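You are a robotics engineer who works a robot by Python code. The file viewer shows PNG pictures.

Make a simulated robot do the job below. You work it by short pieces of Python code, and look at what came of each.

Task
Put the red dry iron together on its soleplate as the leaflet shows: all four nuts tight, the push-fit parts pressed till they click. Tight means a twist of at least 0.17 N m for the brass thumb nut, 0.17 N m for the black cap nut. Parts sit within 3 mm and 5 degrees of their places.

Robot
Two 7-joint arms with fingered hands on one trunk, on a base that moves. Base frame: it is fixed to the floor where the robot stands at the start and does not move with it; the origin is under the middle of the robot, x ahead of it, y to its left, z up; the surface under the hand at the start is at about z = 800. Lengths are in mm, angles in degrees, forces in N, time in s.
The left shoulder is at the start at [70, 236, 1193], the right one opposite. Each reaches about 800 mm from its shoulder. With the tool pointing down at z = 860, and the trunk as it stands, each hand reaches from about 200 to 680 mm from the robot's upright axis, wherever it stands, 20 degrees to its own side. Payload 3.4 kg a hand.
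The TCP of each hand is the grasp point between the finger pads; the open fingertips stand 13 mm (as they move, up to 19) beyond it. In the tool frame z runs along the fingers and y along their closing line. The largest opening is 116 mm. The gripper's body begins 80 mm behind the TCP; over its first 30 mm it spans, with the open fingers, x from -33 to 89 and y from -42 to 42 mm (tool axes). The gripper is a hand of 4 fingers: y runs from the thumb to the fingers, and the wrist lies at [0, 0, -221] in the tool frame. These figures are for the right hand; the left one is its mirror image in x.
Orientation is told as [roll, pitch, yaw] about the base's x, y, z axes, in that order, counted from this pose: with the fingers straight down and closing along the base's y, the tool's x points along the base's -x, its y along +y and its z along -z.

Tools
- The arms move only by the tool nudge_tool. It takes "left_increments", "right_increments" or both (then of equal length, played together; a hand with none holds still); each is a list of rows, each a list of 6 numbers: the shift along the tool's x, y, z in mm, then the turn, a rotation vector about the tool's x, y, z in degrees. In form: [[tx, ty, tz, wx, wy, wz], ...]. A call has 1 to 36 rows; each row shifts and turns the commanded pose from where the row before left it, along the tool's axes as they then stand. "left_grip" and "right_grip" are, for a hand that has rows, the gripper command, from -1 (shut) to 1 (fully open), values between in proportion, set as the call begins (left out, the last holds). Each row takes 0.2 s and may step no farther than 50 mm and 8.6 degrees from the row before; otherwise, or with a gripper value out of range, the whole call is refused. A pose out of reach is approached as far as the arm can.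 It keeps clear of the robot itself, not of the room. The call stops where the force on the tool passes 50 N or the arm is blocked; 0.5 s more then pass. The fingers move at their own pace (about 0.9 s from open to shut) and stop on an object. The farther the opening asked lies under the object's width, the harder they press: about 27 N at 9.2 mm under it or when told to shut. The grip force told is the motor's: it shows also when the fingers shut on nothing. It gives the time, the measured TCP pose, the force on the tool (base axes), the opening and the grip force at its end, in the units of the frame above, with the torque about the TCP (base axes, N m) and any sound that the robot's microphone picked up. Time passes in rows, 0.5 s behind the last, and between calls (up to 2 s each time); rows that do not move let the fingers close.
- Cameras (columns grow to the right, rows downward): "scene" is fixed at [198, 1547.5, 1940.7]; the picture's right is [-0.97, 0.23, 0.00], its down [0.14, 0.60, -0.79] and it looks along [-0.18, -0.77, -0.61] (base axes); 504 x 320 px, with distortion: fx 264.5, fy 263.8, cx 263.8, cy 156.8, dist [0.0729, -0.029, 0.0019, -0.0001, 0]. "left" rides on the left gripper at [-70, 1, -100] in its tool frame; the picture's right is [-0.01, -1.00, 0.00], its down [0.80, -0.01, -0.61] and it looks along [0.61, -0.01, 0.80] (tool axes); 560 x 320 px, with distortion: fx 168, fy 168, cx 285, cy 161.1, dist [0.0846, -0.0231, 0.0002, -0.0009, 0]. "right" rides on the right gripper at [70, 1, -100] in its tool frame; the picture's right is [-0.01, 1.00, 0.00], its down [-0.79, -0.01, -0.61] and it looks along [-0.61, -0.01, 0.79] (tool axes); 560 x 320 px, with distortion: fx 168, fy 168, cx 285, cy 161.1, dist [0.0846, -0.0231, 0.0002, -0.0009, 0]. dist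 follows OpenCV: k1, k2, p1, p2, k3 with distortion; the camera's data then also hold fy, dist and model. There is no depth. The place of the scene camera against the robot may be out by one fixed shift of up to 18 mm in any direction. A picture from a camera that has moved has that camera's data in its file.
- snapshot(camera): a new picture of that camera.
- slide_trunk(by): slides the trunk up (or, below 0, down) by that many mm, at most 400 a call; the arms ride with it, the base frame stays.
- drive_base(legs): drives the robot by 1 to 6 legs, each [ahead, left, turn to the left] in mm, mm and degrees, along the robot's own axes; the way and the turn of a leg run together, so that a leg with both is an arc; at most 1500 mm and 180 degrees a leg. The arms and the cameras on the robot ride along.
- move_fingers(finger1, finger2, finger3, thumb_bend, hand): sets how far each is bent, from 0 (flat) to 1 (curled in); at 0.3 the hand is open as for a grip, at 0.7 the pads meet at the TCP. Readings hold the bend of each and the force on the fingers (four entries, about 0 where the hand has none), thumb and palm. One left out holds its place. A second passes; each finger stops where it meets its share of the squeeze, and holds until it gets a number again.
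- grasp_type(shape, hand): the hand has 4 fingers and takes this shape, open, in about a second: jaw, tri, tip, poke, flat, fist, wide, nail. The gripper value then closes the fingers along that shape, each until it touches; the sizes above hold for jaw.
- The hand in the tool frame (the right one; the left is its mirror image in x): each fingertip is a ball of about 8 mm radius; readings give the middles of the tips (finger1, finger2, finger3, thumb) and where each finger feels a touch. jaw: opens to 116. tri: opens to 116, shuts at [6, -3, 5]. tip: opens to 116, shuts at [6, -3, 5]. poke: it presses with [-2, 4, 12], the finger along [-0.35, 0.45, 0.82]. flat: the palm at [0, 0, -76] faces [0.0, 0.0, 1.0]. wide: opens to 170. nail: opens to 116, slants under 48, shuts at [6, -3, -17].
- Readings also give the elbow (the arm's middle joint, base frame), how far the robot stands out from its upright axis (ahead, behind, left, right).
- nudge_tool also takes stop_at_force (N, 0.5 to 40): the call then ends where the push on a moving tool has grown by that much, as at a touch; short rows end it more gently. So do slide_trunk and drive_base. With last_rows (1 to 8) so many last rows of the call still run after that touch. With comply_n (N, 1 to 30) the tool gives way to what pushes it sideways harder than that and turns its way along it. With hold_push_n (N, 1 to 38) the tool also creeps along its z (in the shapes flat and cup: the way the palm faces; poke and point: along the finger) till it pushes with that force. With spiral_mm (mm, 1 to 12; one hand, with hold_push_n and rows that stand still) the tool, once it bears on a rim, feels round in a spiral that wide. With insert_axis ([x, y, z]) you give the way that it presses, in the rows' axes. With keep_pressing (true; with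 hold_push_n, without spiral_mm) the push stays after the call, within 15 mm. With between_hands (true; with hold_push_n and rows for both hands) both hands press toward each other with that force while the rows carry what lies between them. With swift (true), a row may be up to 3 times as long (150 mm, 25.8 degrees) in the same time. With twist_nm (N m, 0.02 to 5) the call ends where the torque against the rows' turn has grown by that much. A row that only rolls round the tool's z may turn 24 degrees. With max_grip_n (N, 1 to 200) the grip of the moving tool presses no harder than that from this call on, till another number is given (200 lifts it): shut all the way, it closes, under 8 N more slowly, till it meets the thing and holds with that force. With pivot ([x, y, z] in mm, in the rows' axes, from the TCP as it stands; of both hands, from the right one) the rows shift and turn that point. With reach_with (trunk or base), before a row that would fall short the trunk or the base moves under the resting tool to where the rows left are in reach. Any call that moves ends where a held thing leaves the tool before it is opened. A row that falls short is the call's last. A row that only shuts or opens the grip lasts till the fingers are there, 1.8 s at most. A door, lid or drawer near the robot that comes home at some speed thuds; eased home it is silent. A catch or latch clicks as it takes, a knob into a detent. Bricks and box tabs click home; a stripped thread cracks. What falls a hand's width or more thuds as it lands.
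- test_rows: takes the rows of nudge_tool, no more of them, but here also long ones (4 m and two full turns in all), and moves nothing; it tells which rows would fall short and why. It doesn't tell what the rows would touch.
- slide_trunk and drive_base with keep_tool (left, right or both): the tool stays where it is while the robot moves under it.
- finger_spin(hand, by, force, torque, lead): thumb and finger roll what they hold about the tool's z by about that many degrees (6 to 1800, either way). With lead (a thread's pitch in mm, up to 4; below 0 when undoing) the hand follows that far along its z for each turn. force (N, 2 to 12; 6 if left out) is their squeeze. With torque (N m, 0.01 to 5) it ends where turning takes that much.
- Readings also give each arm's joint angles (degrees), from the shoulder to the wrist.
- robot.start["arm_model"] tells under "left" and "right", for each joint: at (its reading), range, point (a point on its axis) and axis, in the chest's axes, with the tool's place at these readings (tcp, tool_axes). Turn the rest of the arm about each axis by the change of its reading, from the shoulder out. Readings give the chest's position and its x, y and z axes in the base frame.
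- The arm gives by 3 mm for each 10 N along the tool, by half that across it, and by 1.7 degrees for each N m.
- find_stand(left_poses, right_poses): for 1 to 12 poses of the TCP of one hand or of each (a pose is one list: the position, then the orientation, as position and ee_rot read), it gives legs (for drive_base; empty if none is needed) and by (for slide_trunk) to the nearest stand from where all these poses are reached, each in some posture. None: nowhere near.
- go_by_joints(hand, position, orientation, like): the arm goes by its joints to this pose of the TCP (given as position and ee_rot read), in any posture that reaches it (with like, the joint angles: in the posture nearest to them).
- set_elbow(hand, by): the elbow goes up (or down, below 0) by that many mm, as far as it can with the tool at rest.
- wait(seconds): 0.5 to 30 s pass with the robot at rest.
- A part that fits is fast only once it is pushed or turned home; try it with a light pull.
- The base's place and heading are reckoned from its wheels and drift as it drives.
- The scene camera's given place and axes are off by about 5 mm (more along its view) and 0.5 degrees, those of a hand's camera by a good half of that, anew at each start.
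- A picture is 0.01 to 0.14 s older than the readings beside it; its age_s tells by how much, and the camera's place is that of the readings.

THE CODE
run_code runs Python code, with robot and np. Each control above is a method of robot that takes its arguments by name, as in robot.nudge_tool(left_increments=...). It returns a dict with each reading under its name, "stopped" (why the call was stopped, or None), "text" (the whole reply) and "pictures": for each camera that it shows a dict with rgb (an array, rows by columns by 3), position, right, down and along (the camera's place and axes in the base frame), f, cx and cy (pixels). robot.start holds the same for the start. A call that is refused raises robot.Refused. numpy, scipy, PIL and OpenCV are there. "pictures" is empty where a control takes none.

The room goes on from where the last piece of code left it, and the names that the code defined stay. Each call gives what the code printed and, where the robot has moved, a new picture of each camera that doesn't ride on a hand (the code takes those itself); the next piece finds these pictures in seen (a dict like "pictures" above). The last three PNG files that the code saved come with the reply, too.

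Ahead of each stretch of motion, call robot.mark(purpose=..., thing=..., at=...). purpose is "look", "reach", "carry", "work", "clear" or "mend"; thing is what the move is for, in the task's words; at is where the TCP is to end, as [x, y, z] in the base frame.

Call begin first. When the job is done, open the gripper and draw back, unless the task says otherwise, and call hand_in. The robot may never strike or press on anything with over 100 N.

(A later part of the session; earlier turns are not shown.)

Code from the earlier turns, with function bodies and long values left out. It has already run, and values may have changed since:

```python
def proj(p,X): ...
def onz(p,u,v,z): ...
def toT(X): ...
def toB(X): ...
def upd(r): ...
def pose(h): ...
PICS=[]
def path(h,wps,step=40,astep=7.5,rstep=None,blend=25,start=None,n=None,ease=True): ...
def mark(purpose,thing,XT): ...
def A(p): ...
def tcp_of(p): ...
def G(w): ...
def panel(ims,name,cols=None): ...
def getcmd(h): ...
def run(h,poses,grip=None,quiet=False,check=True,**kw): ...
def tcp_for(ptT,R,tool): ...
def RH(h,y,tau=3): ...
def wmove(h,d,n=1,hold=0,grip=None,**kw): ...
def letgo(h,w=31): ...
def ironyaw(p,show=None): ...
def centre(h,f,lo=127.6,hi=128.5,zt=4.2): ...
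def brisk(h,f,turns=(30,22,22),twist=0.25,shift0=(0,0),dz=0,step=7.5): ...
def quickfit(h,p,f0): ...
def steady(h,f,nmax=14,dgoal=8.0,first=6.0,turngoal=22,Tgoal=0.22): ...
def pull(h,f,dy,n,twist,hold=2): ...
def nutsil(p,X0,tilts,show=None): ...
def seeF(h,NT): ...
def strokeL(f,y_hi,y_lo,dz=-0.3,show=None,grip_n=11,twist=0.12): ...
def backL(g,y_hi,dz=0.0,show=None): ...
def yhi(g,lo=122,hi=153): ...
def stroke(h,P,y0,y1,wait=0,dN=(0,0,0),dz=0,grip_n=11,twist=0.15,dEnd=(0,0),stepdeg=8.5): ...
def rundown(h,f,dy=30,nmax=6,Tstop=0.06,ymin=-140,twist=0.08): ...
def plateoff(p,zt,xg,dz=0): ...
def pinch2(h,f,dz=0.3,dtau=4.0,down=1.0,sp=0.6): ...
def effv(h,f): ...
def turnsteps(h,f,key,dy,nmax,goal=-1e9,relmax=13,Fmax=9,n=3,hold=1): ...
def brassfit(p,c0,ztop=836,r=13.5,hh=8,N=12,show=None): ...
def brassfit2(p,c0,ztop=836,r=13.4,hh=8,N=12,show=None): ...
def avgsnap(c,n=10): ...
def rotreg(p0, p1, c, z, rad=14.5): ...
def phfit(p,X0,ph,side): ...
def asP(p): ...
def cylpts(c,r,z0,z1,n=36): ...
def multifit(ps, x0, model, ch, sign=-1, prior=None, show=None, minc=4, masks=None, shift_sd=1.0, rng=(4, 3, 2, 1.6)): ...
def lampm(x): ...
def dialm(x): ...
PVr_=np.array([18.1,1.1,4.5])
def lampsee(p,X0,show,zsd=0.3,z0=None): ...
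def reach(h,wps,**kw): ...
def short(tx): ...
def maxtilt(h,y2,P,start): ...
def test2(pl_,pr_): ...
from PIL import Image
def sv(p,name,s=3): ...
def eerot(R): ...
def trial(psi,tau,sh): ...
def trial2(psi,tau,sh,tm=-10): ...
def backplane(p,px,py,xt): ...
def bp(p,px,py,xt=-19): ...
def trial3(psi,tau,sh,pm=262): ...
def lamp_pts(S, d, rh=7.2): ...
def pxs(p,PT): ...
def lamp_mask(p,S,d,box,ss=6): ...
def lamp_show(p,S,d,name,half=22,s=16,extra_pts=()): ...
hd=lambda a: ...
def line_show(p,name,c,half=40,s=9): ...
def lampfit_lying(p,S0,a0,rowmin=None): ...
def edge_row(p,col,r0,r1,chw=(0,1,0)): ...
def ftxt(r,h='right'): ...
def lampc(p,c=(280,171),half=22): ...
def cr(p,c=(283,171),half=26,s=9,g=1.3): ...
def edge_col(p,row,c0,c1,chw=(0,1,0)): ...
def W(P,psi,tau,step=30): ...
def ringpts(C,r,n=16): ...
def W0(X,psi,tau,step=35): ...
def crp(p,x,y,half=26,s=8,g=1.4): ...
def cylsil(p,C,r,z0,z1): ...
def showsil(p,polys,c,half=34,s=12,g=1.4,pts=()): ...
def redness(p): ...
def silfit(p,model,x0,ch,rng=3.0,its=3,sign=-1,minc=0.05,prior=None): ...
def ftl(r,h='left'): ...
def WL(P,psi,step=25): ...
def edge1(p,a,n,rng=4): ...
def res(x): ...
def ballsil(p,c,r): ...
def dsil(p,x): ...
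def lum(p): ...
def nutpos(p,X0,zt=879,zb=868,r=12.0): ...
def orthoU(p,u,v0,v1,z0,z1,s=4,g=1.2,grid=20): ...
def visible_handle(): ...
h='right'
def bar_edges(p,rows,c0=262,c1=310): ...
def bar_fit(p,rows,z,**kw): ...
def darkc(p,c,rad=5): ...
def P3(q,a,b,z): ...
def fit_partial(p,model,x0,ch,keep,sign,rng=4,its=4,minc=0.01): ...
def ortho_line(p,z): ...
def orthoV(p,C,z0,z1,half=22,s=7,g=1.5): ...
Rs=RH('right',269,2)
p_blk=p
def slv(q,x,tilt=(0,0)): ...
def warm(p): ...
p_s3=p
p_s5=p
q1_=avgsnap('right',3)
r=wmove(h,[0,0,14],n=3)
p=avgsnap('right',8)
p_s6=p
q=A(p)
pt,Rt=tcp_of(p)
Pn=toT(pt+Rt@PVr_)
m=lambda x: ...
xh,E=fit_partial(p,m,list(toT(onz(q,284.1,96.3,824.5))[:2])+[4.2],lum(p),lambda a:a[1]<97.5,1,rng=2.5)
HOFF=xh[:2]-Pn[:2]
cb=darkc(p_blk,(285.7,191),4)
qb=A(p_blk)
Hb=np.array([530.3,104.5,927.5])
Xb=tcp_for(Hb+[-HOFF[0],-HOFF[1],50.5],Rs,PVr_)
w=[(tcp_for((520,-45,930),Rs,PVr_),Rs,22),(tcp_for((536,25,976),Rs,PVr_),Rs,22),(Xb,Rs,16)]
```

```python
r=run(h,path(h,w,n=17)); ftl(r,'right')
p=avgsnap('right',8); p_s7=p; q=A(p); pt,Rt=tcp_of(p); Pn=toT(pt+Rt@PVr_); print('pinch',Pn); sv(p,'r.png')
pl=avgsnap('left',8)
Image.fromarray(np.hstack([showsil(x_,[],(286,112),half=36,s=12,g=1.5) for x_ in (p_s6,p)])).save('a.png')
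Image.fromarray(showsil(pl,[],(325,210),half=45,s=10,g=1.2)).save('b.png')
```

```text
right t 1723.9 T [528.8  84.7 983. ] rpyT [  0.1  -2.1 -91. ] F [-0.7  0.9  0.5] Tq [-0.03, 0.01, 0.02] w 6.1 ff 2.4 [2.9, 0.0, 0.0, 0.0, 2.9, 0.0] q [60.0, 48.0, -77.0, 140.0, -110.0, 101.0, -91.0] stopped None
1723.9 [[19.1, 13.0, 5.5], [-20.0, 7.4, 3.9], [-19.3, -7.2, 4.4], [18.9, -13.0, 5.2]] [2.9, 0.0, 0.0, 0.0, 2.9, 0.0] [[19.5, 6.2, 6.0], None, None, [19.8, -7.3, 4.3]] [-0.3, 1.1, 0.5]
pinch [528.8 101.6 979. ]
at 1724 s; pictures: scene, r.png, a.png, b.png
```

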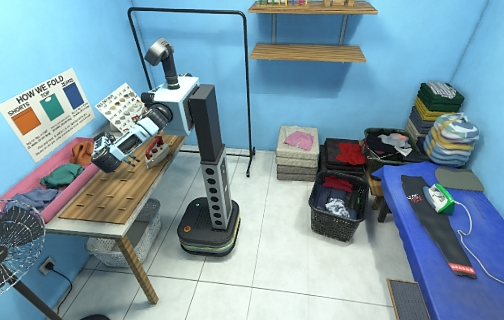

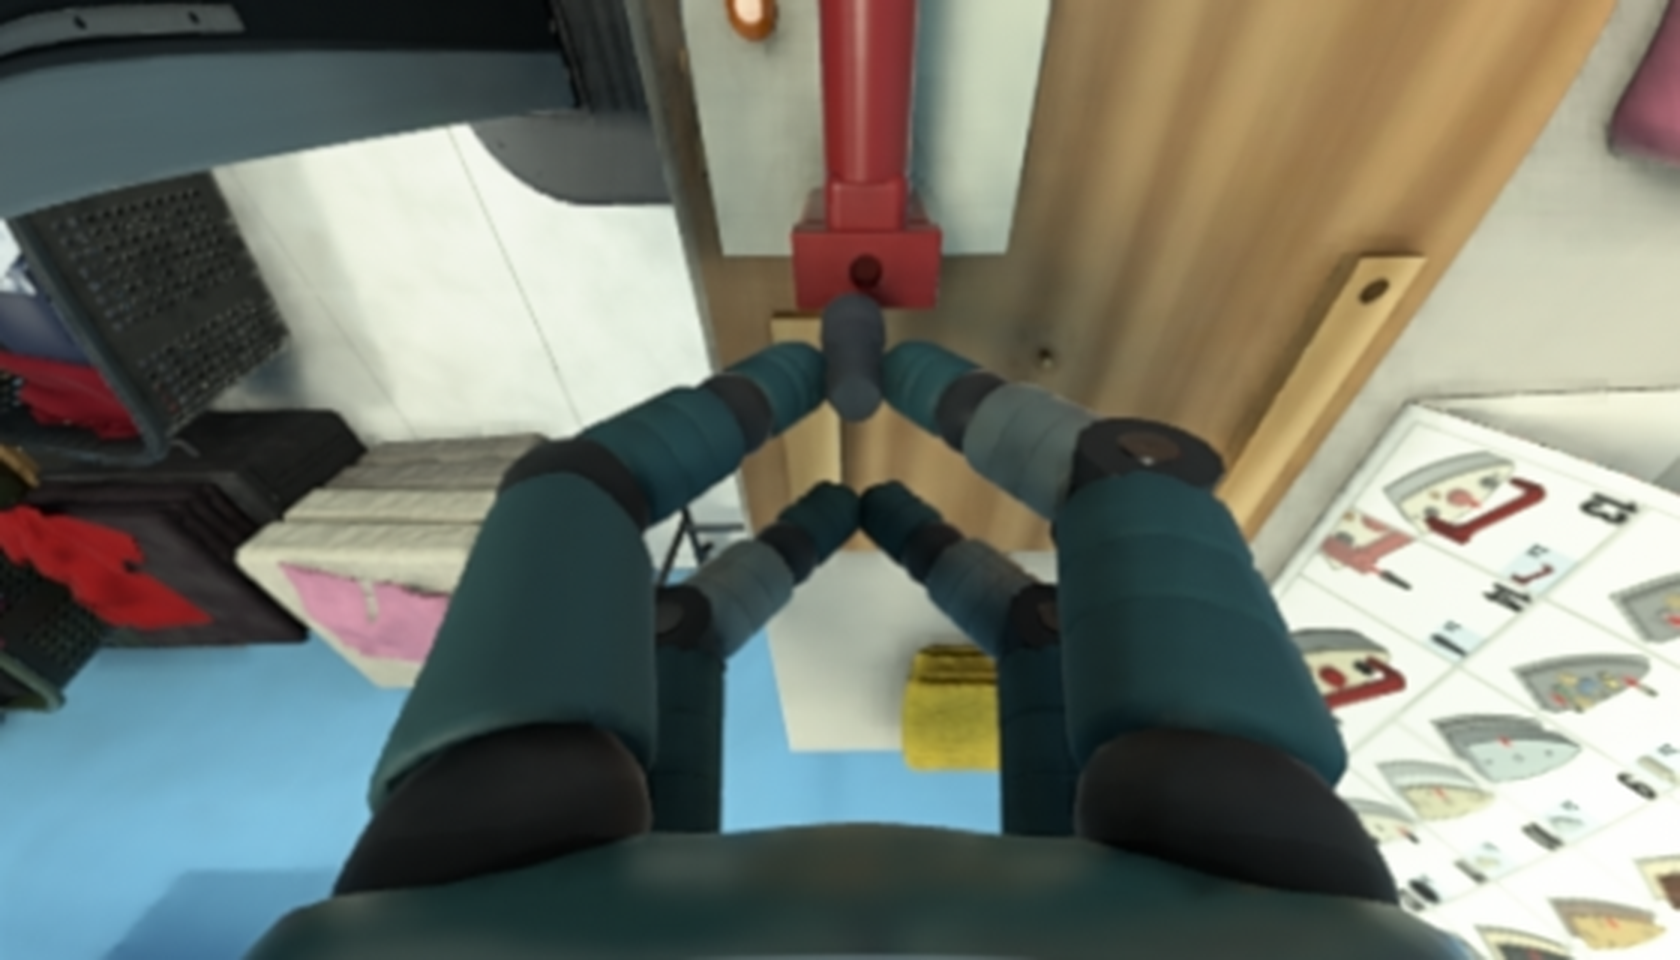

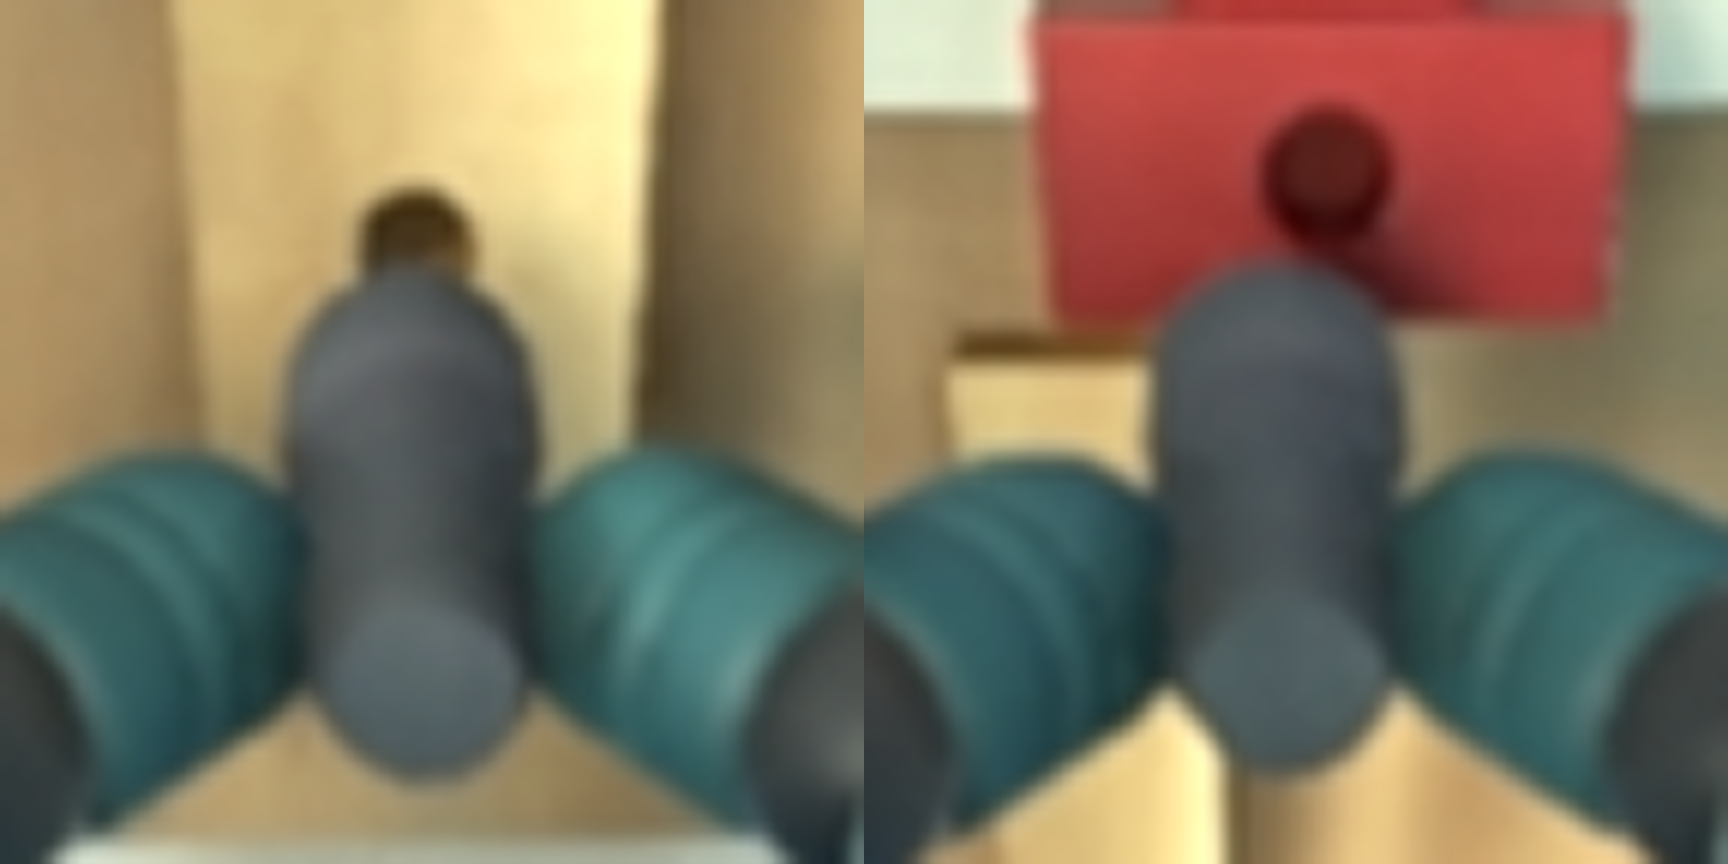

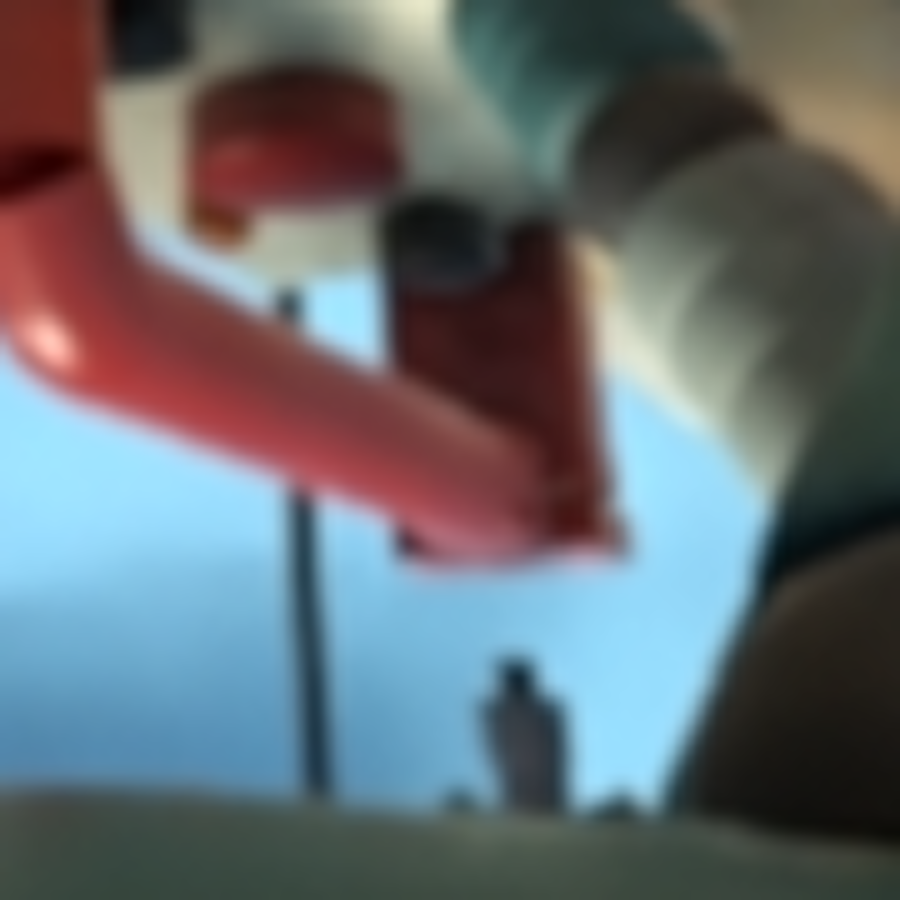

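```python
Rch=p['rgb'][...,0].astype(float)/255
m=lambda x:cylsil(q,x,x[2],927.4,927.5); xb,E=fit_partial(p,m,list(toT(onz(q,288.1,89.8,927.5))[:2])+[4.4],Rch,lambda a:True,1,rng=2.5); print('block hole',xb)
def blk_corners(p,z=927.5):
    return None
d=xb[:2]-(Pn[:2]+HOFF+[0.2,0.2]); print(d)
print('block front edge',toT(onz(q,288,76+22/12-.5,927.5)),'rear edge',toT(onz(q,300,76+322/12-.5,927.5)),'sides',toT(onz(q,250+(1036-864)/12-.5,88,927.5)),toT(onz(q,250+(1620-864)/12-.5,88,927.5)))
pc,Rc=getcmd(h); X0=toT(pc)
r=run(h,path(h,[(X0+[d[0],d[1],-8],Rc,4),(X0+[d[0],d[1],-16],Rc,4)],n=6,blend=3)); ftl(r,'right')
p=avgsnap('right',8); p_s8=p; q=A(p); pt,Rt=tcp_of(p); Pn=toT(pt+Rt@PVr_); print('pinch',Pn)
pl=avgsnap('left',10)
Hexp=np.r_[Pn[:2]+HOFF+[0.2,0.2],927.5]
rect=pxs(q,[Hexp+[a,b,0] for a,b in ((-19.3,10.3),(19.3,9.5),(18.9,-10.3),(-19.7,-9.5))])
Image.fromarray(np.hstack([showsil(p,[cylsil(q,Hexp,4.4,927.4,927.5),rect],(286,106),half=36,s=12,g=1.4),showsil(pl,[],(331,225),half=18,s=24,g=1.1)])).save('a.png')
```

```text
block hole [530.6 108.2   4.6]
[3.1 4.6]
block front edge [530.7 118.1 927.5] rear edge [541.2  97.7 927.5] sides [510.1 110.4 927.5] [551.4 109.4 927.5]
right t 1725.6 T [532.2  88.8 967.3] rpyT [  0.1  -2.1 -91. ] F [ 0.8 -0.5 -0.5] Tq [-0.01, 0.01, 0.01] w 6.1 ff 1.9 [2.8, 0.0, 0.0, 0.0, 2.9, 0.0] q [59.0, 47.0, -79.0, 138.0, -113.0, 99.0, -92.0] stopped None
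1725.6 [[19.1, 13.0, 5.5], [-20.0, 7.4, 3.9], [-19.3, -7.2, 4.4], [18.9, -13.0, 5.2]] [2.8, 0.0, 0.0, 0.0, 2.9, 0.0] [[20.5, 5.3, 5.9], None, None, [20.1, -7.6, 4.1]] [0.6, -0.8, -0.5]
pinch [531.4 106.7 962.5]
at 1726 s; pictures: scene, a.png
```

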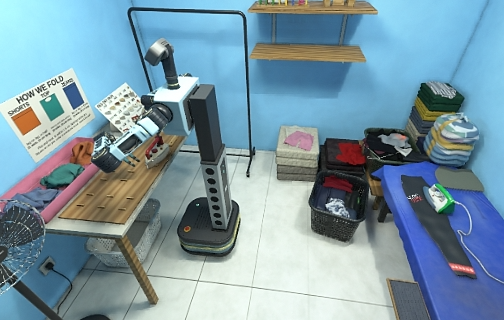

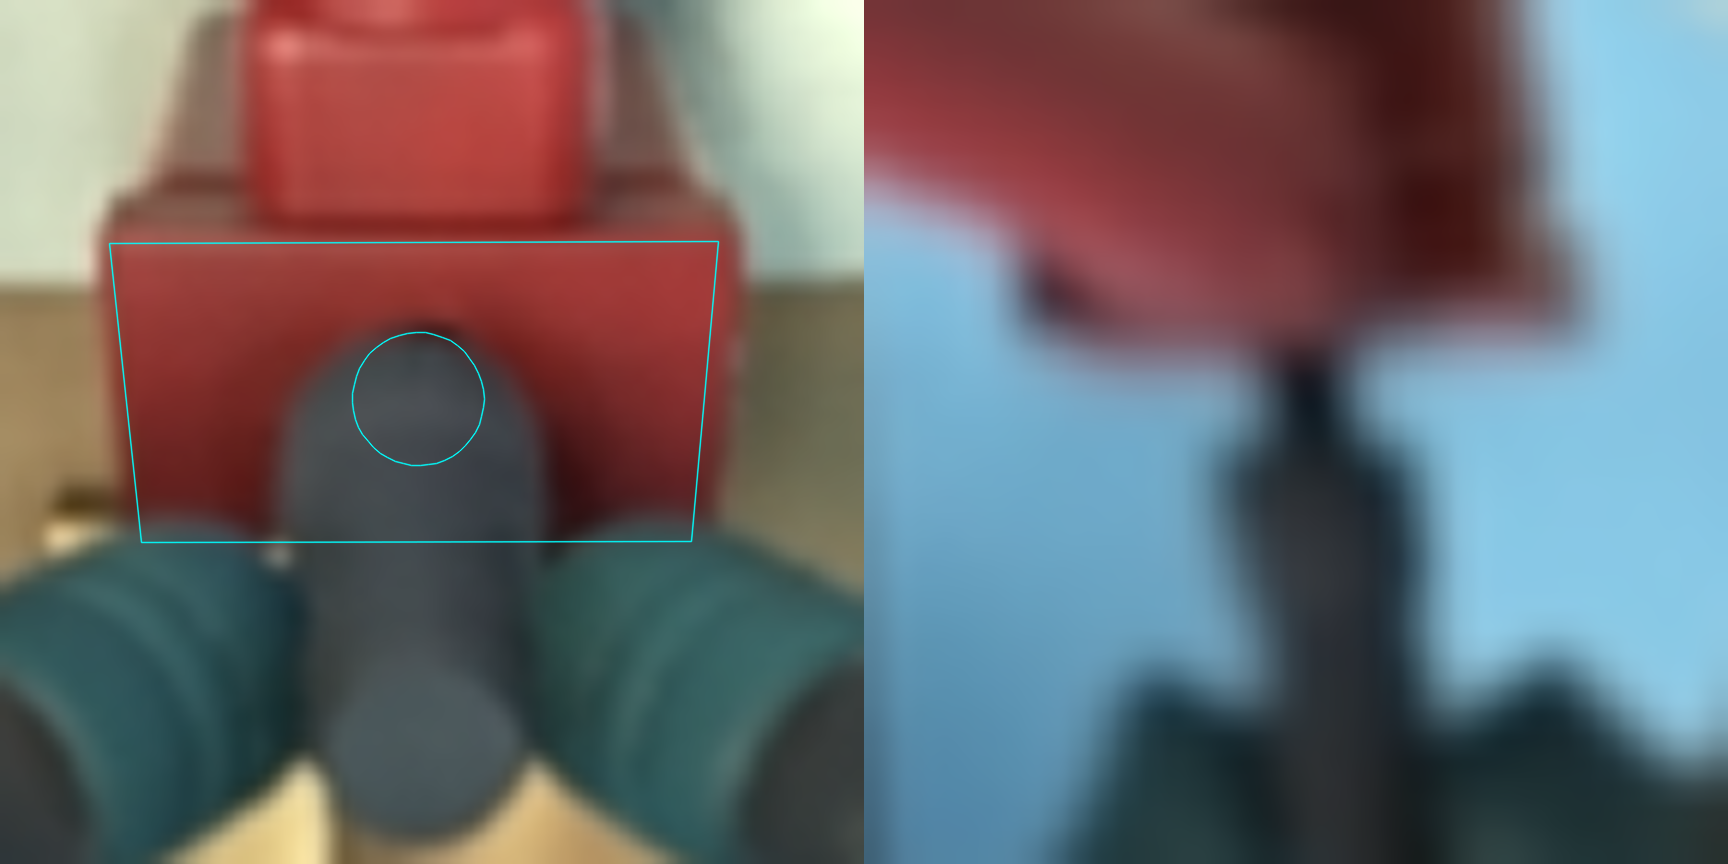

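```python
r=wmove(h,[0.1,0.9,-1],n=1)
r=wmove(h,[0,0,-14],n=16,stop_at_force=2); ftl(r,'right'); print(r.get('heard'))
p=avgsnap('right',8); p_s9=p; q=A(p); pt,Rt=tcp_of(p); Pn=toT(pt+Rt@PVr_); print('pinch',Pn)
pl=avgsnap('left',10)
Image.fromarray(np.hstack([showsil(p,[],(286,112),half=36,s=12,g=1.4),showsil(pl,[],(331,225),half=18,s=24,g=1.1)])).save('a.png')
```

```text
right t 1726.1 T [533.3  90.8 965.6] rpyT [  0.1  -2.1 -91. ] F [ 0.2 -0.2  0.1] Tq [-0.04, 0.01, 0.01] w 6.1 ff 2.2 [2.9, 0.1, 0.0, 0.0, 2.9, 0.1] q [59.0, 46.0, -79.0, 137.0, -114.0, 99.0, -92.0] stopped None
right t 1728.6 T [533.6  89.5 961.7] rpyT [ -0.1  -2.  -90.9] F [-2.2  0.7  0. ] Tq [0.03, 0.0, 0.1] w 6.3 ff 1.9 [2.2, 0.1, 0.0, 0.0, 4.0, 0.0] q [58.0, 47.0, -80.0, 137.0, -115.0, 98.0, -93.0] stopped stopped in row 10 (right hand): the force on the tool changed by as much as was asked; the commanded pose now lies on the row's line, as far along as the tool got
  | heard: snap
1728.6 [[19.3, 10.9, 5.1], [-20.0, 7.4, 3.9], [-19.3, -7.2, 4.4], [18.4, -13.6, 5.0]] [2.2, 0.1, 0.0, 0.0, 4.0, 0.0] [[21.5, 5.1, 5.3], None, None, [20.0, -8.8, 5.2]] [-1.8, 1.4, 0.0]
snap
pinch [533.6 106.7 955.3]
at 1729 s; pictures: scene, a.png
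```

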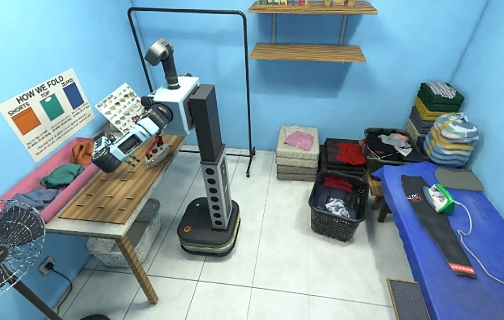

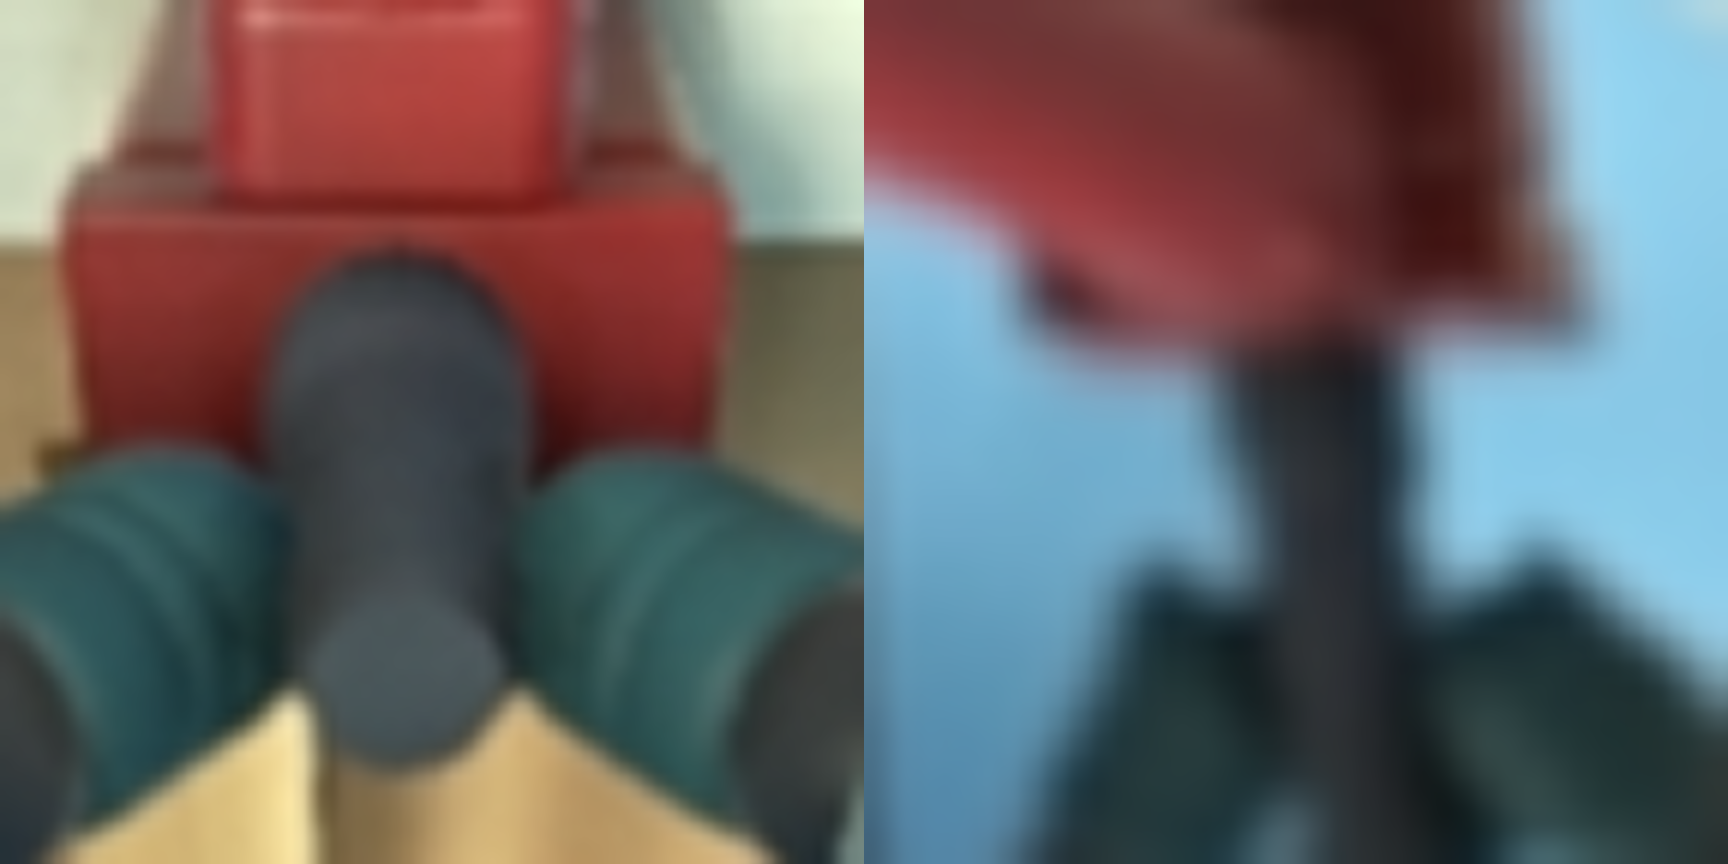

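```python
mark('work','cord sleeve',toT(getcmd(h)[0])+[0,0,1])
print(toT(getcmd(h)[0]),toT(pose(h)[0]))
r=wmove(h,[-0.7,0,1.0],n=3,hold=3); ftl(r,'right'); print(r.get('right_mean force'),r.get('heard'))
pl2=avgsnap('left',10)
Image.fromarray(np.hstack([showsil(x_,[],(331,225),half=18,s=20,g=1.1) for x_ in (pl,pl2)])).save('a.png')
```

```text
[533.6  89.9 960.6] [533.6  89.5 961.7]
right t 1729.8 T [533.7  89.2 961.6] rpyT [  0.   -2.1 -90.9] F [-1.4  0.  -2.7] Tq [-0.03, -0.0, 0.01] w 6.2 ff 2.0 [2.2, 0.0, 0.1, 0.0, 3.2, 0.1] q [58.0, 47.0, -80.0, 137.0, -114.0, 98.0, -92.0] stopped None
1729.8 [[19.3, 10.9, 5.1], [-20.0, 7.4, 3.9], [-19.3, -7.2, 4.4], [18.4, -13.6, 5.0]] [2.2, 0.0, 0.1, 0.0, 3.2, 0.1] [[20.8, 4.6, 5.9], None, None, [19.9, -8.3, 5.3]] [-1.3, 0.5, -2.7]
[-0.94, 0.65, -1.28] None
at 1730 s; pictures: scene, a.png
```

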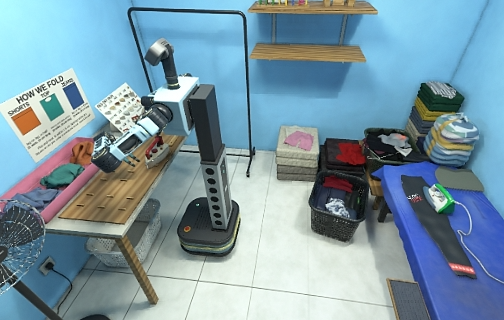

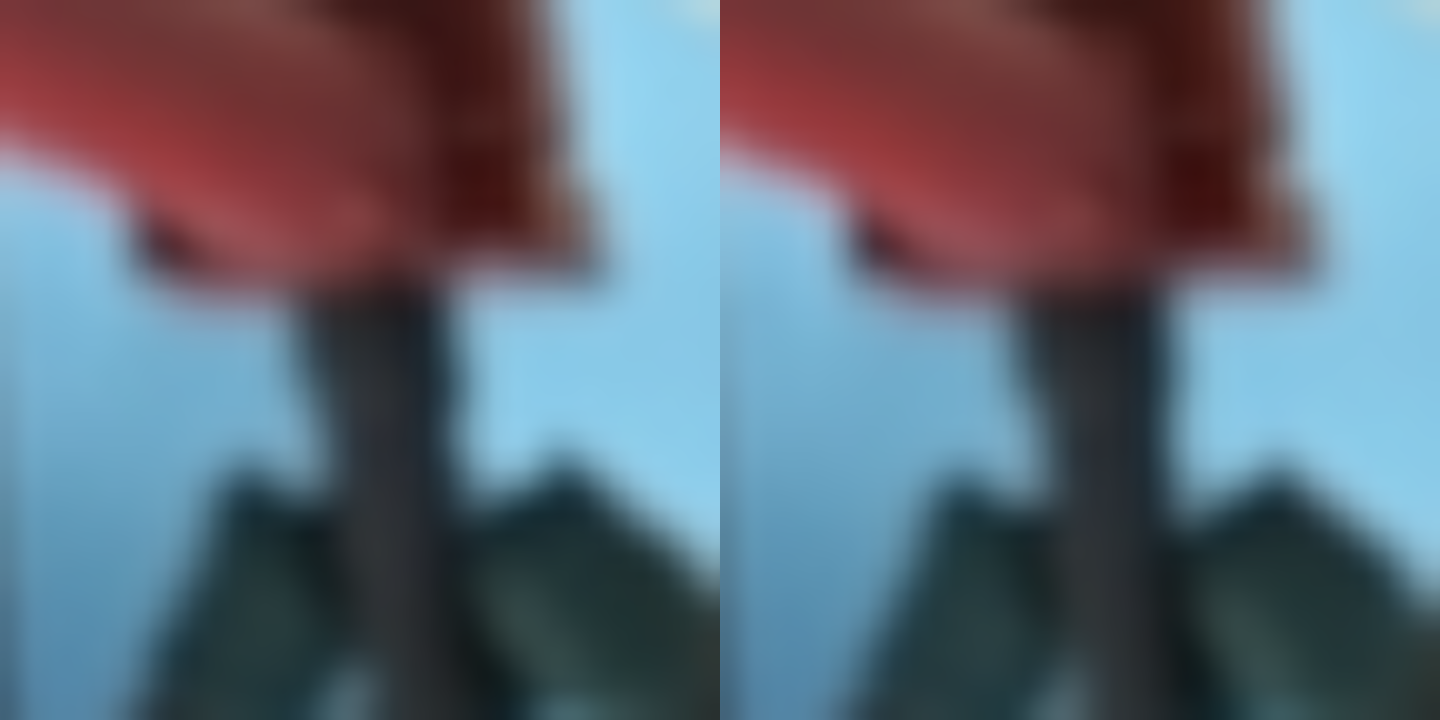

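```python
pc,Rc=getcmd(h); X0=toT(pc)
Xe=np.array([600,10,1000.]); mark('clear','cord sleeve',Xe)
r=wmove(h,[0,0,-0.7],n=1,hold=2,grip=G(36),max_grip_n=200); ftl(r,'right'); print(r.get('heard'))
Re=RH('right',300,-5)
w=[(X0+[2,-6,40],Rc,14),(Xe+[0,0,5],RH('right',270,0),25)]
print(reach(h,w))
r=run(h,path(h,w[:1],n=4)); print(r.get('heard'))
p=avgsnap('right',8); p_fin=p; pl=avgsnap('left',10); sv(p,'r.png')
Image.fromarray(showsil(pl,[],(305,195),half=55,s=9,g=1.1)).save('a.png')
```

```text
right t 1731.4 T [533.7  89.3 961.3] rpyT [  0.   -2.1 -91. ] F [0.6 0.2 0.4] Tq [-0.01, 0.02, 0.01] w 35.7 ff 0.1 [0.0, 0.0, 0.0, 0.0, 0.1, 0.0] q [58.0, 47.0, -80.0, 137.0, -115.0, 98.0, -92.0] stopped None
1731.4 [[19.2, 26.8, 4.5], [-19.4, 25.9, 4.3], [-19.4, -26.1, 5.5], [18.7, -25.9, 5.4]] [0.0, 0.0, 0.0, 0.0, 0.1, 0.0] None [0.6, 0.0, 0.4]
None
(8, 'every row is in reach')
right t 1732.9 T [ 533.9   84.8 1001.8] rpyT [  0.   -2.1 -91. ] F [0.5 0.7 0.3] Tq [-0.01, 0.02, -0.02] w 35.7 ff 0.1 [0.0, 0.0, 0.0, 0.0, 0.1, 0.1] q [62.0, 47.0, -74.0, 140.0, -107.0, 102.0, -91.0] stopped None
None
at 1733 s; pictures: scene, r.png, a.png
```

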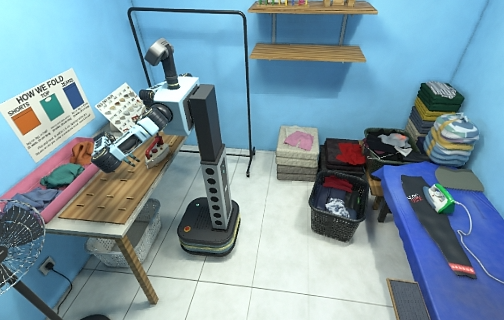

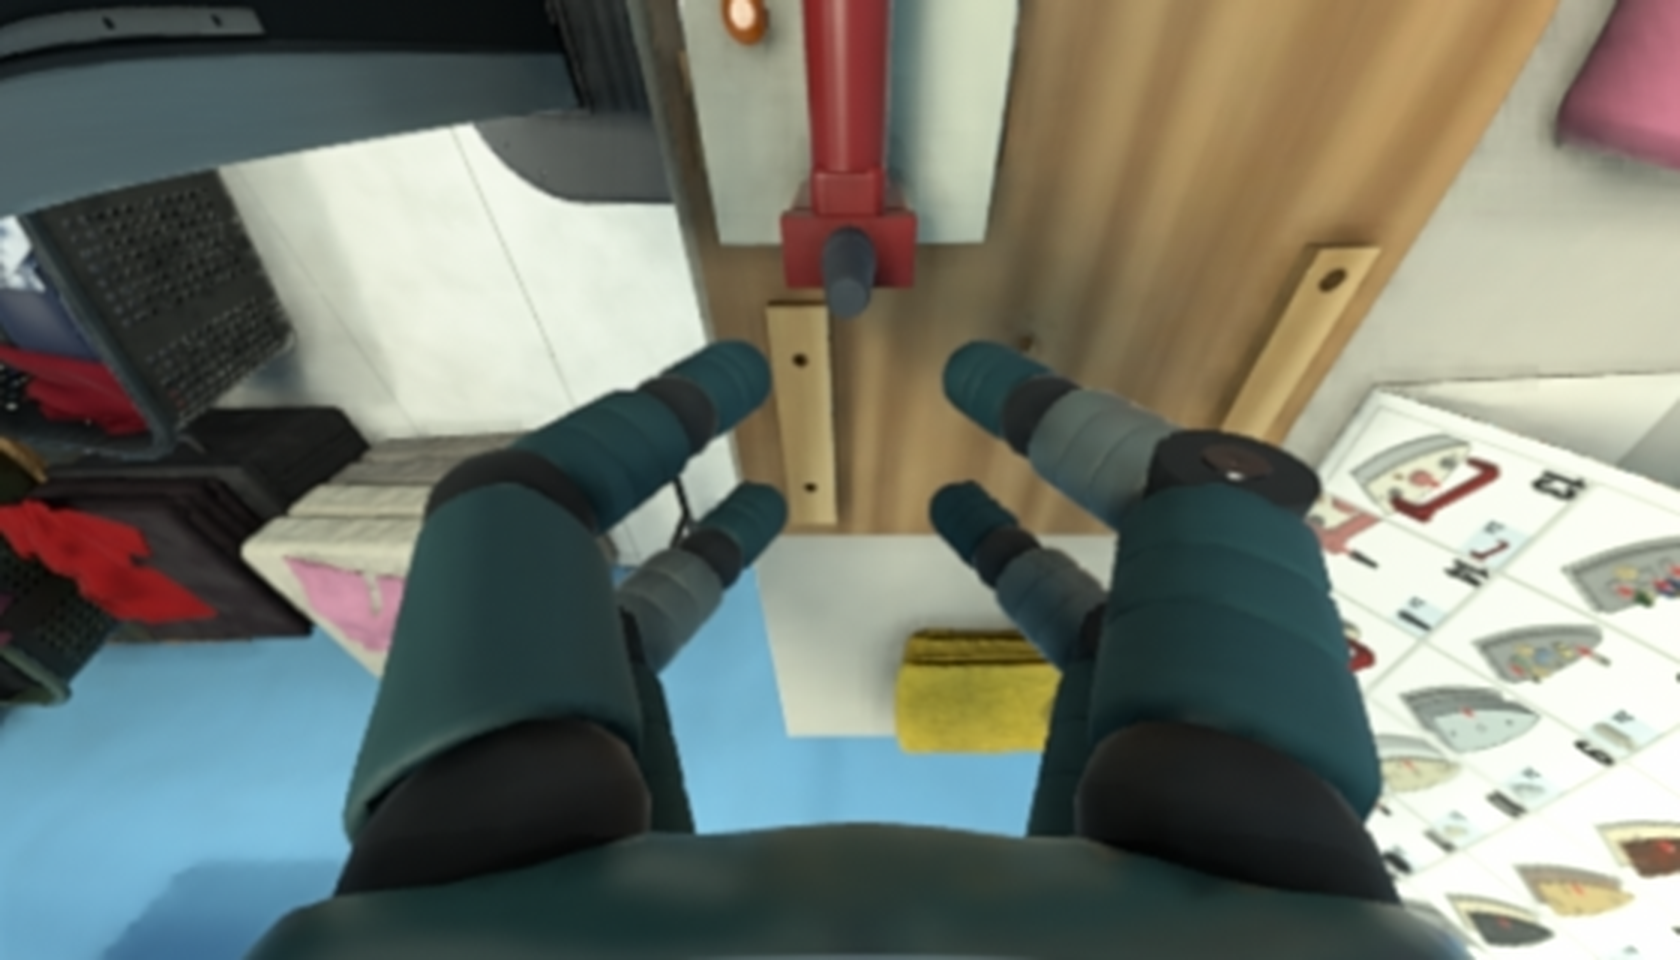

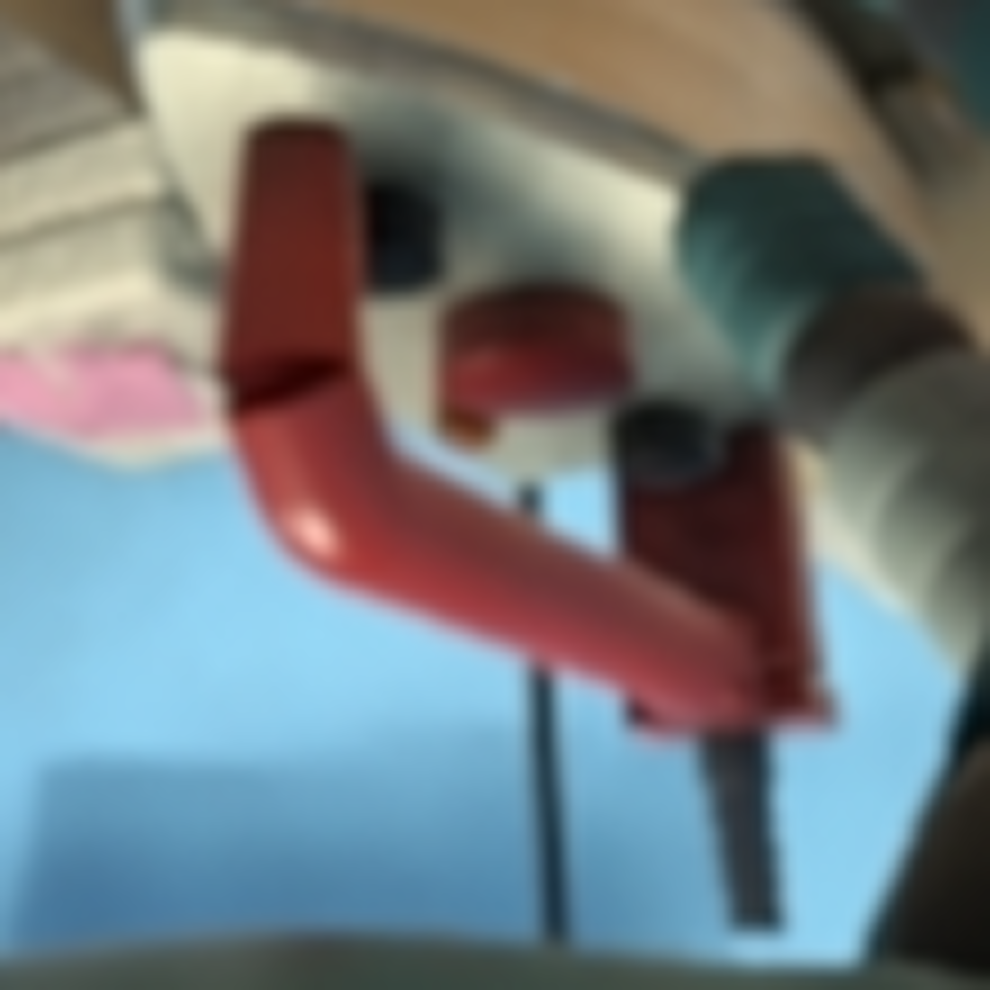

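```python
import linecache, re
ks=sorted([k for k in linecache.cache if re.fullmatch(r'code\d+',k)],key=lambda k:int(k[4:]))
print(len(ks),ks[:3],ks[-3:])
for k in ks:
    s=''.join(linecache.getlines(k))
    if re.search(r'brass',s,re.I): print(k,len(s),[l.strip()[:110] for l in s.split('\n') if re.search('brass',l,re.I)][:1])
```

```text
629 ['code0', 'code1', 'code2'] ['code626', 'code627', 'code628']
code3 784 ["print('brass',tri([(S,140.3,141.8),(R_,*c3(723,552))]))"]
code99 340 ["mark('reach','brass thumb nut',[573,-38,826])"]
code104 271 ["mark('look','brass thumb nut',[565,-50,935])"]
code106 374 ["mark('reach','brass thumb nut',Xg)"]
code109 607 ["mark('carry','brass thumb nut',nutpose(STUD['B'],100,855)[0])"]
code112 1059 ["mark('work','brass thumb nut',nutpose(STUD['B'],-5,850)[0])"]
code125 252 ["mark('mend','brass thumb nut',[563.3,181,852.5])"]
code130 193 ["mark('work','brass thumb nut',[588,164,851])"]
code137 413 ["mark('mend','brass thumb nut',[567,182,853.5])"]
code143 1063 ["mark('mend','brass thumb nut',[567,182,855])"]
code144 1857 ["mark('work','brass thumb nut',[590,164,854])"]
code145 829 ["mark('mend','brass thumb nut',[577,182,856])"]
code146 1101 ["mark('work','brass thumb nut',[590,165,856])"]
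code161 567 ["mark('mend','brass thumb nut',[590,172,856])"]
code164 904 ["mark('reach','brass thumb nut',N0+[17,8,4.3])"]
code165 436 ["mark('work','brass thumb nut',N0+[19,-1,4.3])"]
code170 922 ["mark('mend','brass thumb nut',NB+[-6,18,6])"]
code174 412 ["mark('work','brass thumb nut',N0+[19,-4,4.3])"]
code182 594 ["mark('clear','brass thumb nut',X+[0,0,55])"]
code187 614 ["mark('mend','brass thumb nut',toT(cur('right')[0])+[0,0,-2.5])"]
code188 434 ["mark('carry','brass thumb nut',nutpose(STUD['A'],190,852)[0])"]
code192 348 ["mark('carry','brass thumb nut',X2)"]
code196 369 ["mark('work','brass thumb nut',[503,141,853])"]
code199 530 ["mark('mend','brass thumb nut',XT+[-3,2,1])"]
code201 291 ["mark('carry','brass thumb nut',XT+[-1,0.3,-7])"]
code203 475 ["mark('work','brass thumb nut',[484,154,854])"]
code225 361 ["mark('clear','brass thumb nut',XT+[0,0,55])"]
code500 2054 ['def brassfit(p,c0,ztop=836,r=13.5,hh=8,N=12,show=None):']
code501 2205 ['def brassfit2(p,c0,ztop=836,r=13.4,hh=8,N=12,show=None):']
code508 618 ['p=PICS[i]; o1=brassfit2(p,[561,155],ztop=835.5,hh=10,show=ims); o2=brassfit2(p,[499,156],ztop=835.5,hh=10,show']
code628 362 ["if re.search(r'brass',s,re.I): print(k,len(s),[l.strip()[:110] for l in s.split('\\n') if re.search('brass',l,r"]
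at 1733 s; pictures: none, as the robot has not moved
```

```python
ims=[]
for i in (258,260,261,355,380,381,382,387,388,389,390,391,403,428,430,432,433,434):
    p=PICS[i]
    try:
        o1=brassfit2(p,[561,155],ztop=835.5,hh=10,show=ims); o2=brassfit2(p,[499,156],ztop=835.5,hh=10,show=ims) if i>=387 else None
    except Exception as e:
        print(i,e); continue
    s=f"{i} t={p.get('t')} far ph {o1[1][2]%30:.1f} c{o1[0]:.2f} n{o1[2]} r{o1[1][3]:.1f}" if o1 else f'{i}'
    if o1 and o2:
        d=o1[1][:2]-o2[1][:2]; ang=np.degrees(np.arctan2(d[1],d[0])); s+=f' | near ph {o2[1][2]%30:.1f} c{o2[0]:.2f} n{o2[2]} | line {ang:.2f} len {np.hypot(*d):.1f} | rel far {(o1[1][2]-ang)%30:.1f} near {(o2[1][2]-ang)%30:.1f}'
    print(s)
panel(ims[:24],'P.png',cols=8)
```

```text
258
260 t=None far ph 28.2 c0.31 n61 r14.0
261 t=None far ph 27.7 c0.39 n64 r14.0
355 t=None far ph 5.1 c0.63 n57 r13.8
380 t=None far ph 5.7 c0.60 n53 r13.7
381
382 t=None far ph 6.1 c0.94 n63 r13.5
387
388 t=None far ph 6.1 c0.81 n55 r13.2
389
390
391 t=None far ph 5.9 c0.42 n74 r13.4 | near ph 3.1 c0.78 n73 | line -1.60 len 65.2 | rel far 7.5 near 4.7
403 t=None far ph 4.8 c0.52 n88 r14.1 | near ph 4.4 c0.53 n79 | line -0.43 len 64.9 | rel far 5.3 near 4.8
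428 t=None far ph 7.9 c0.31 n120 r13.4 | near ph 3.9 c0.89 n120 | line -0.57 len 64.1 | rel far 8.5 near 4.4
430 t=None far ph 7.9 c0.44 n120 r13.4 | near ph 3.9 c0.86 n120 | line -0.43 len 64.1 | rel far 8.4 near 4.3
432 t=None far ph 7.4 c0.59 n120 r13.6 | near ph 3.7 c0.90 n120 | line -0.48 len 65.1 | rel far 7.9 near 4.1
433 t=None far ph 8.3 c1.31 n112 r13.9 | near ph 4.5 c0.49 n88 | line -0.39 len 66.9 | rel far 8.7 near 4.9
434 t=None far ph 7.5 c0.37 n120 r13.3 | near ph 5.1 c0.79 n120 | line -0.44 len 63.7 | rel far 7.9 near 5.5
at 1733 s; pictures: P.png
```

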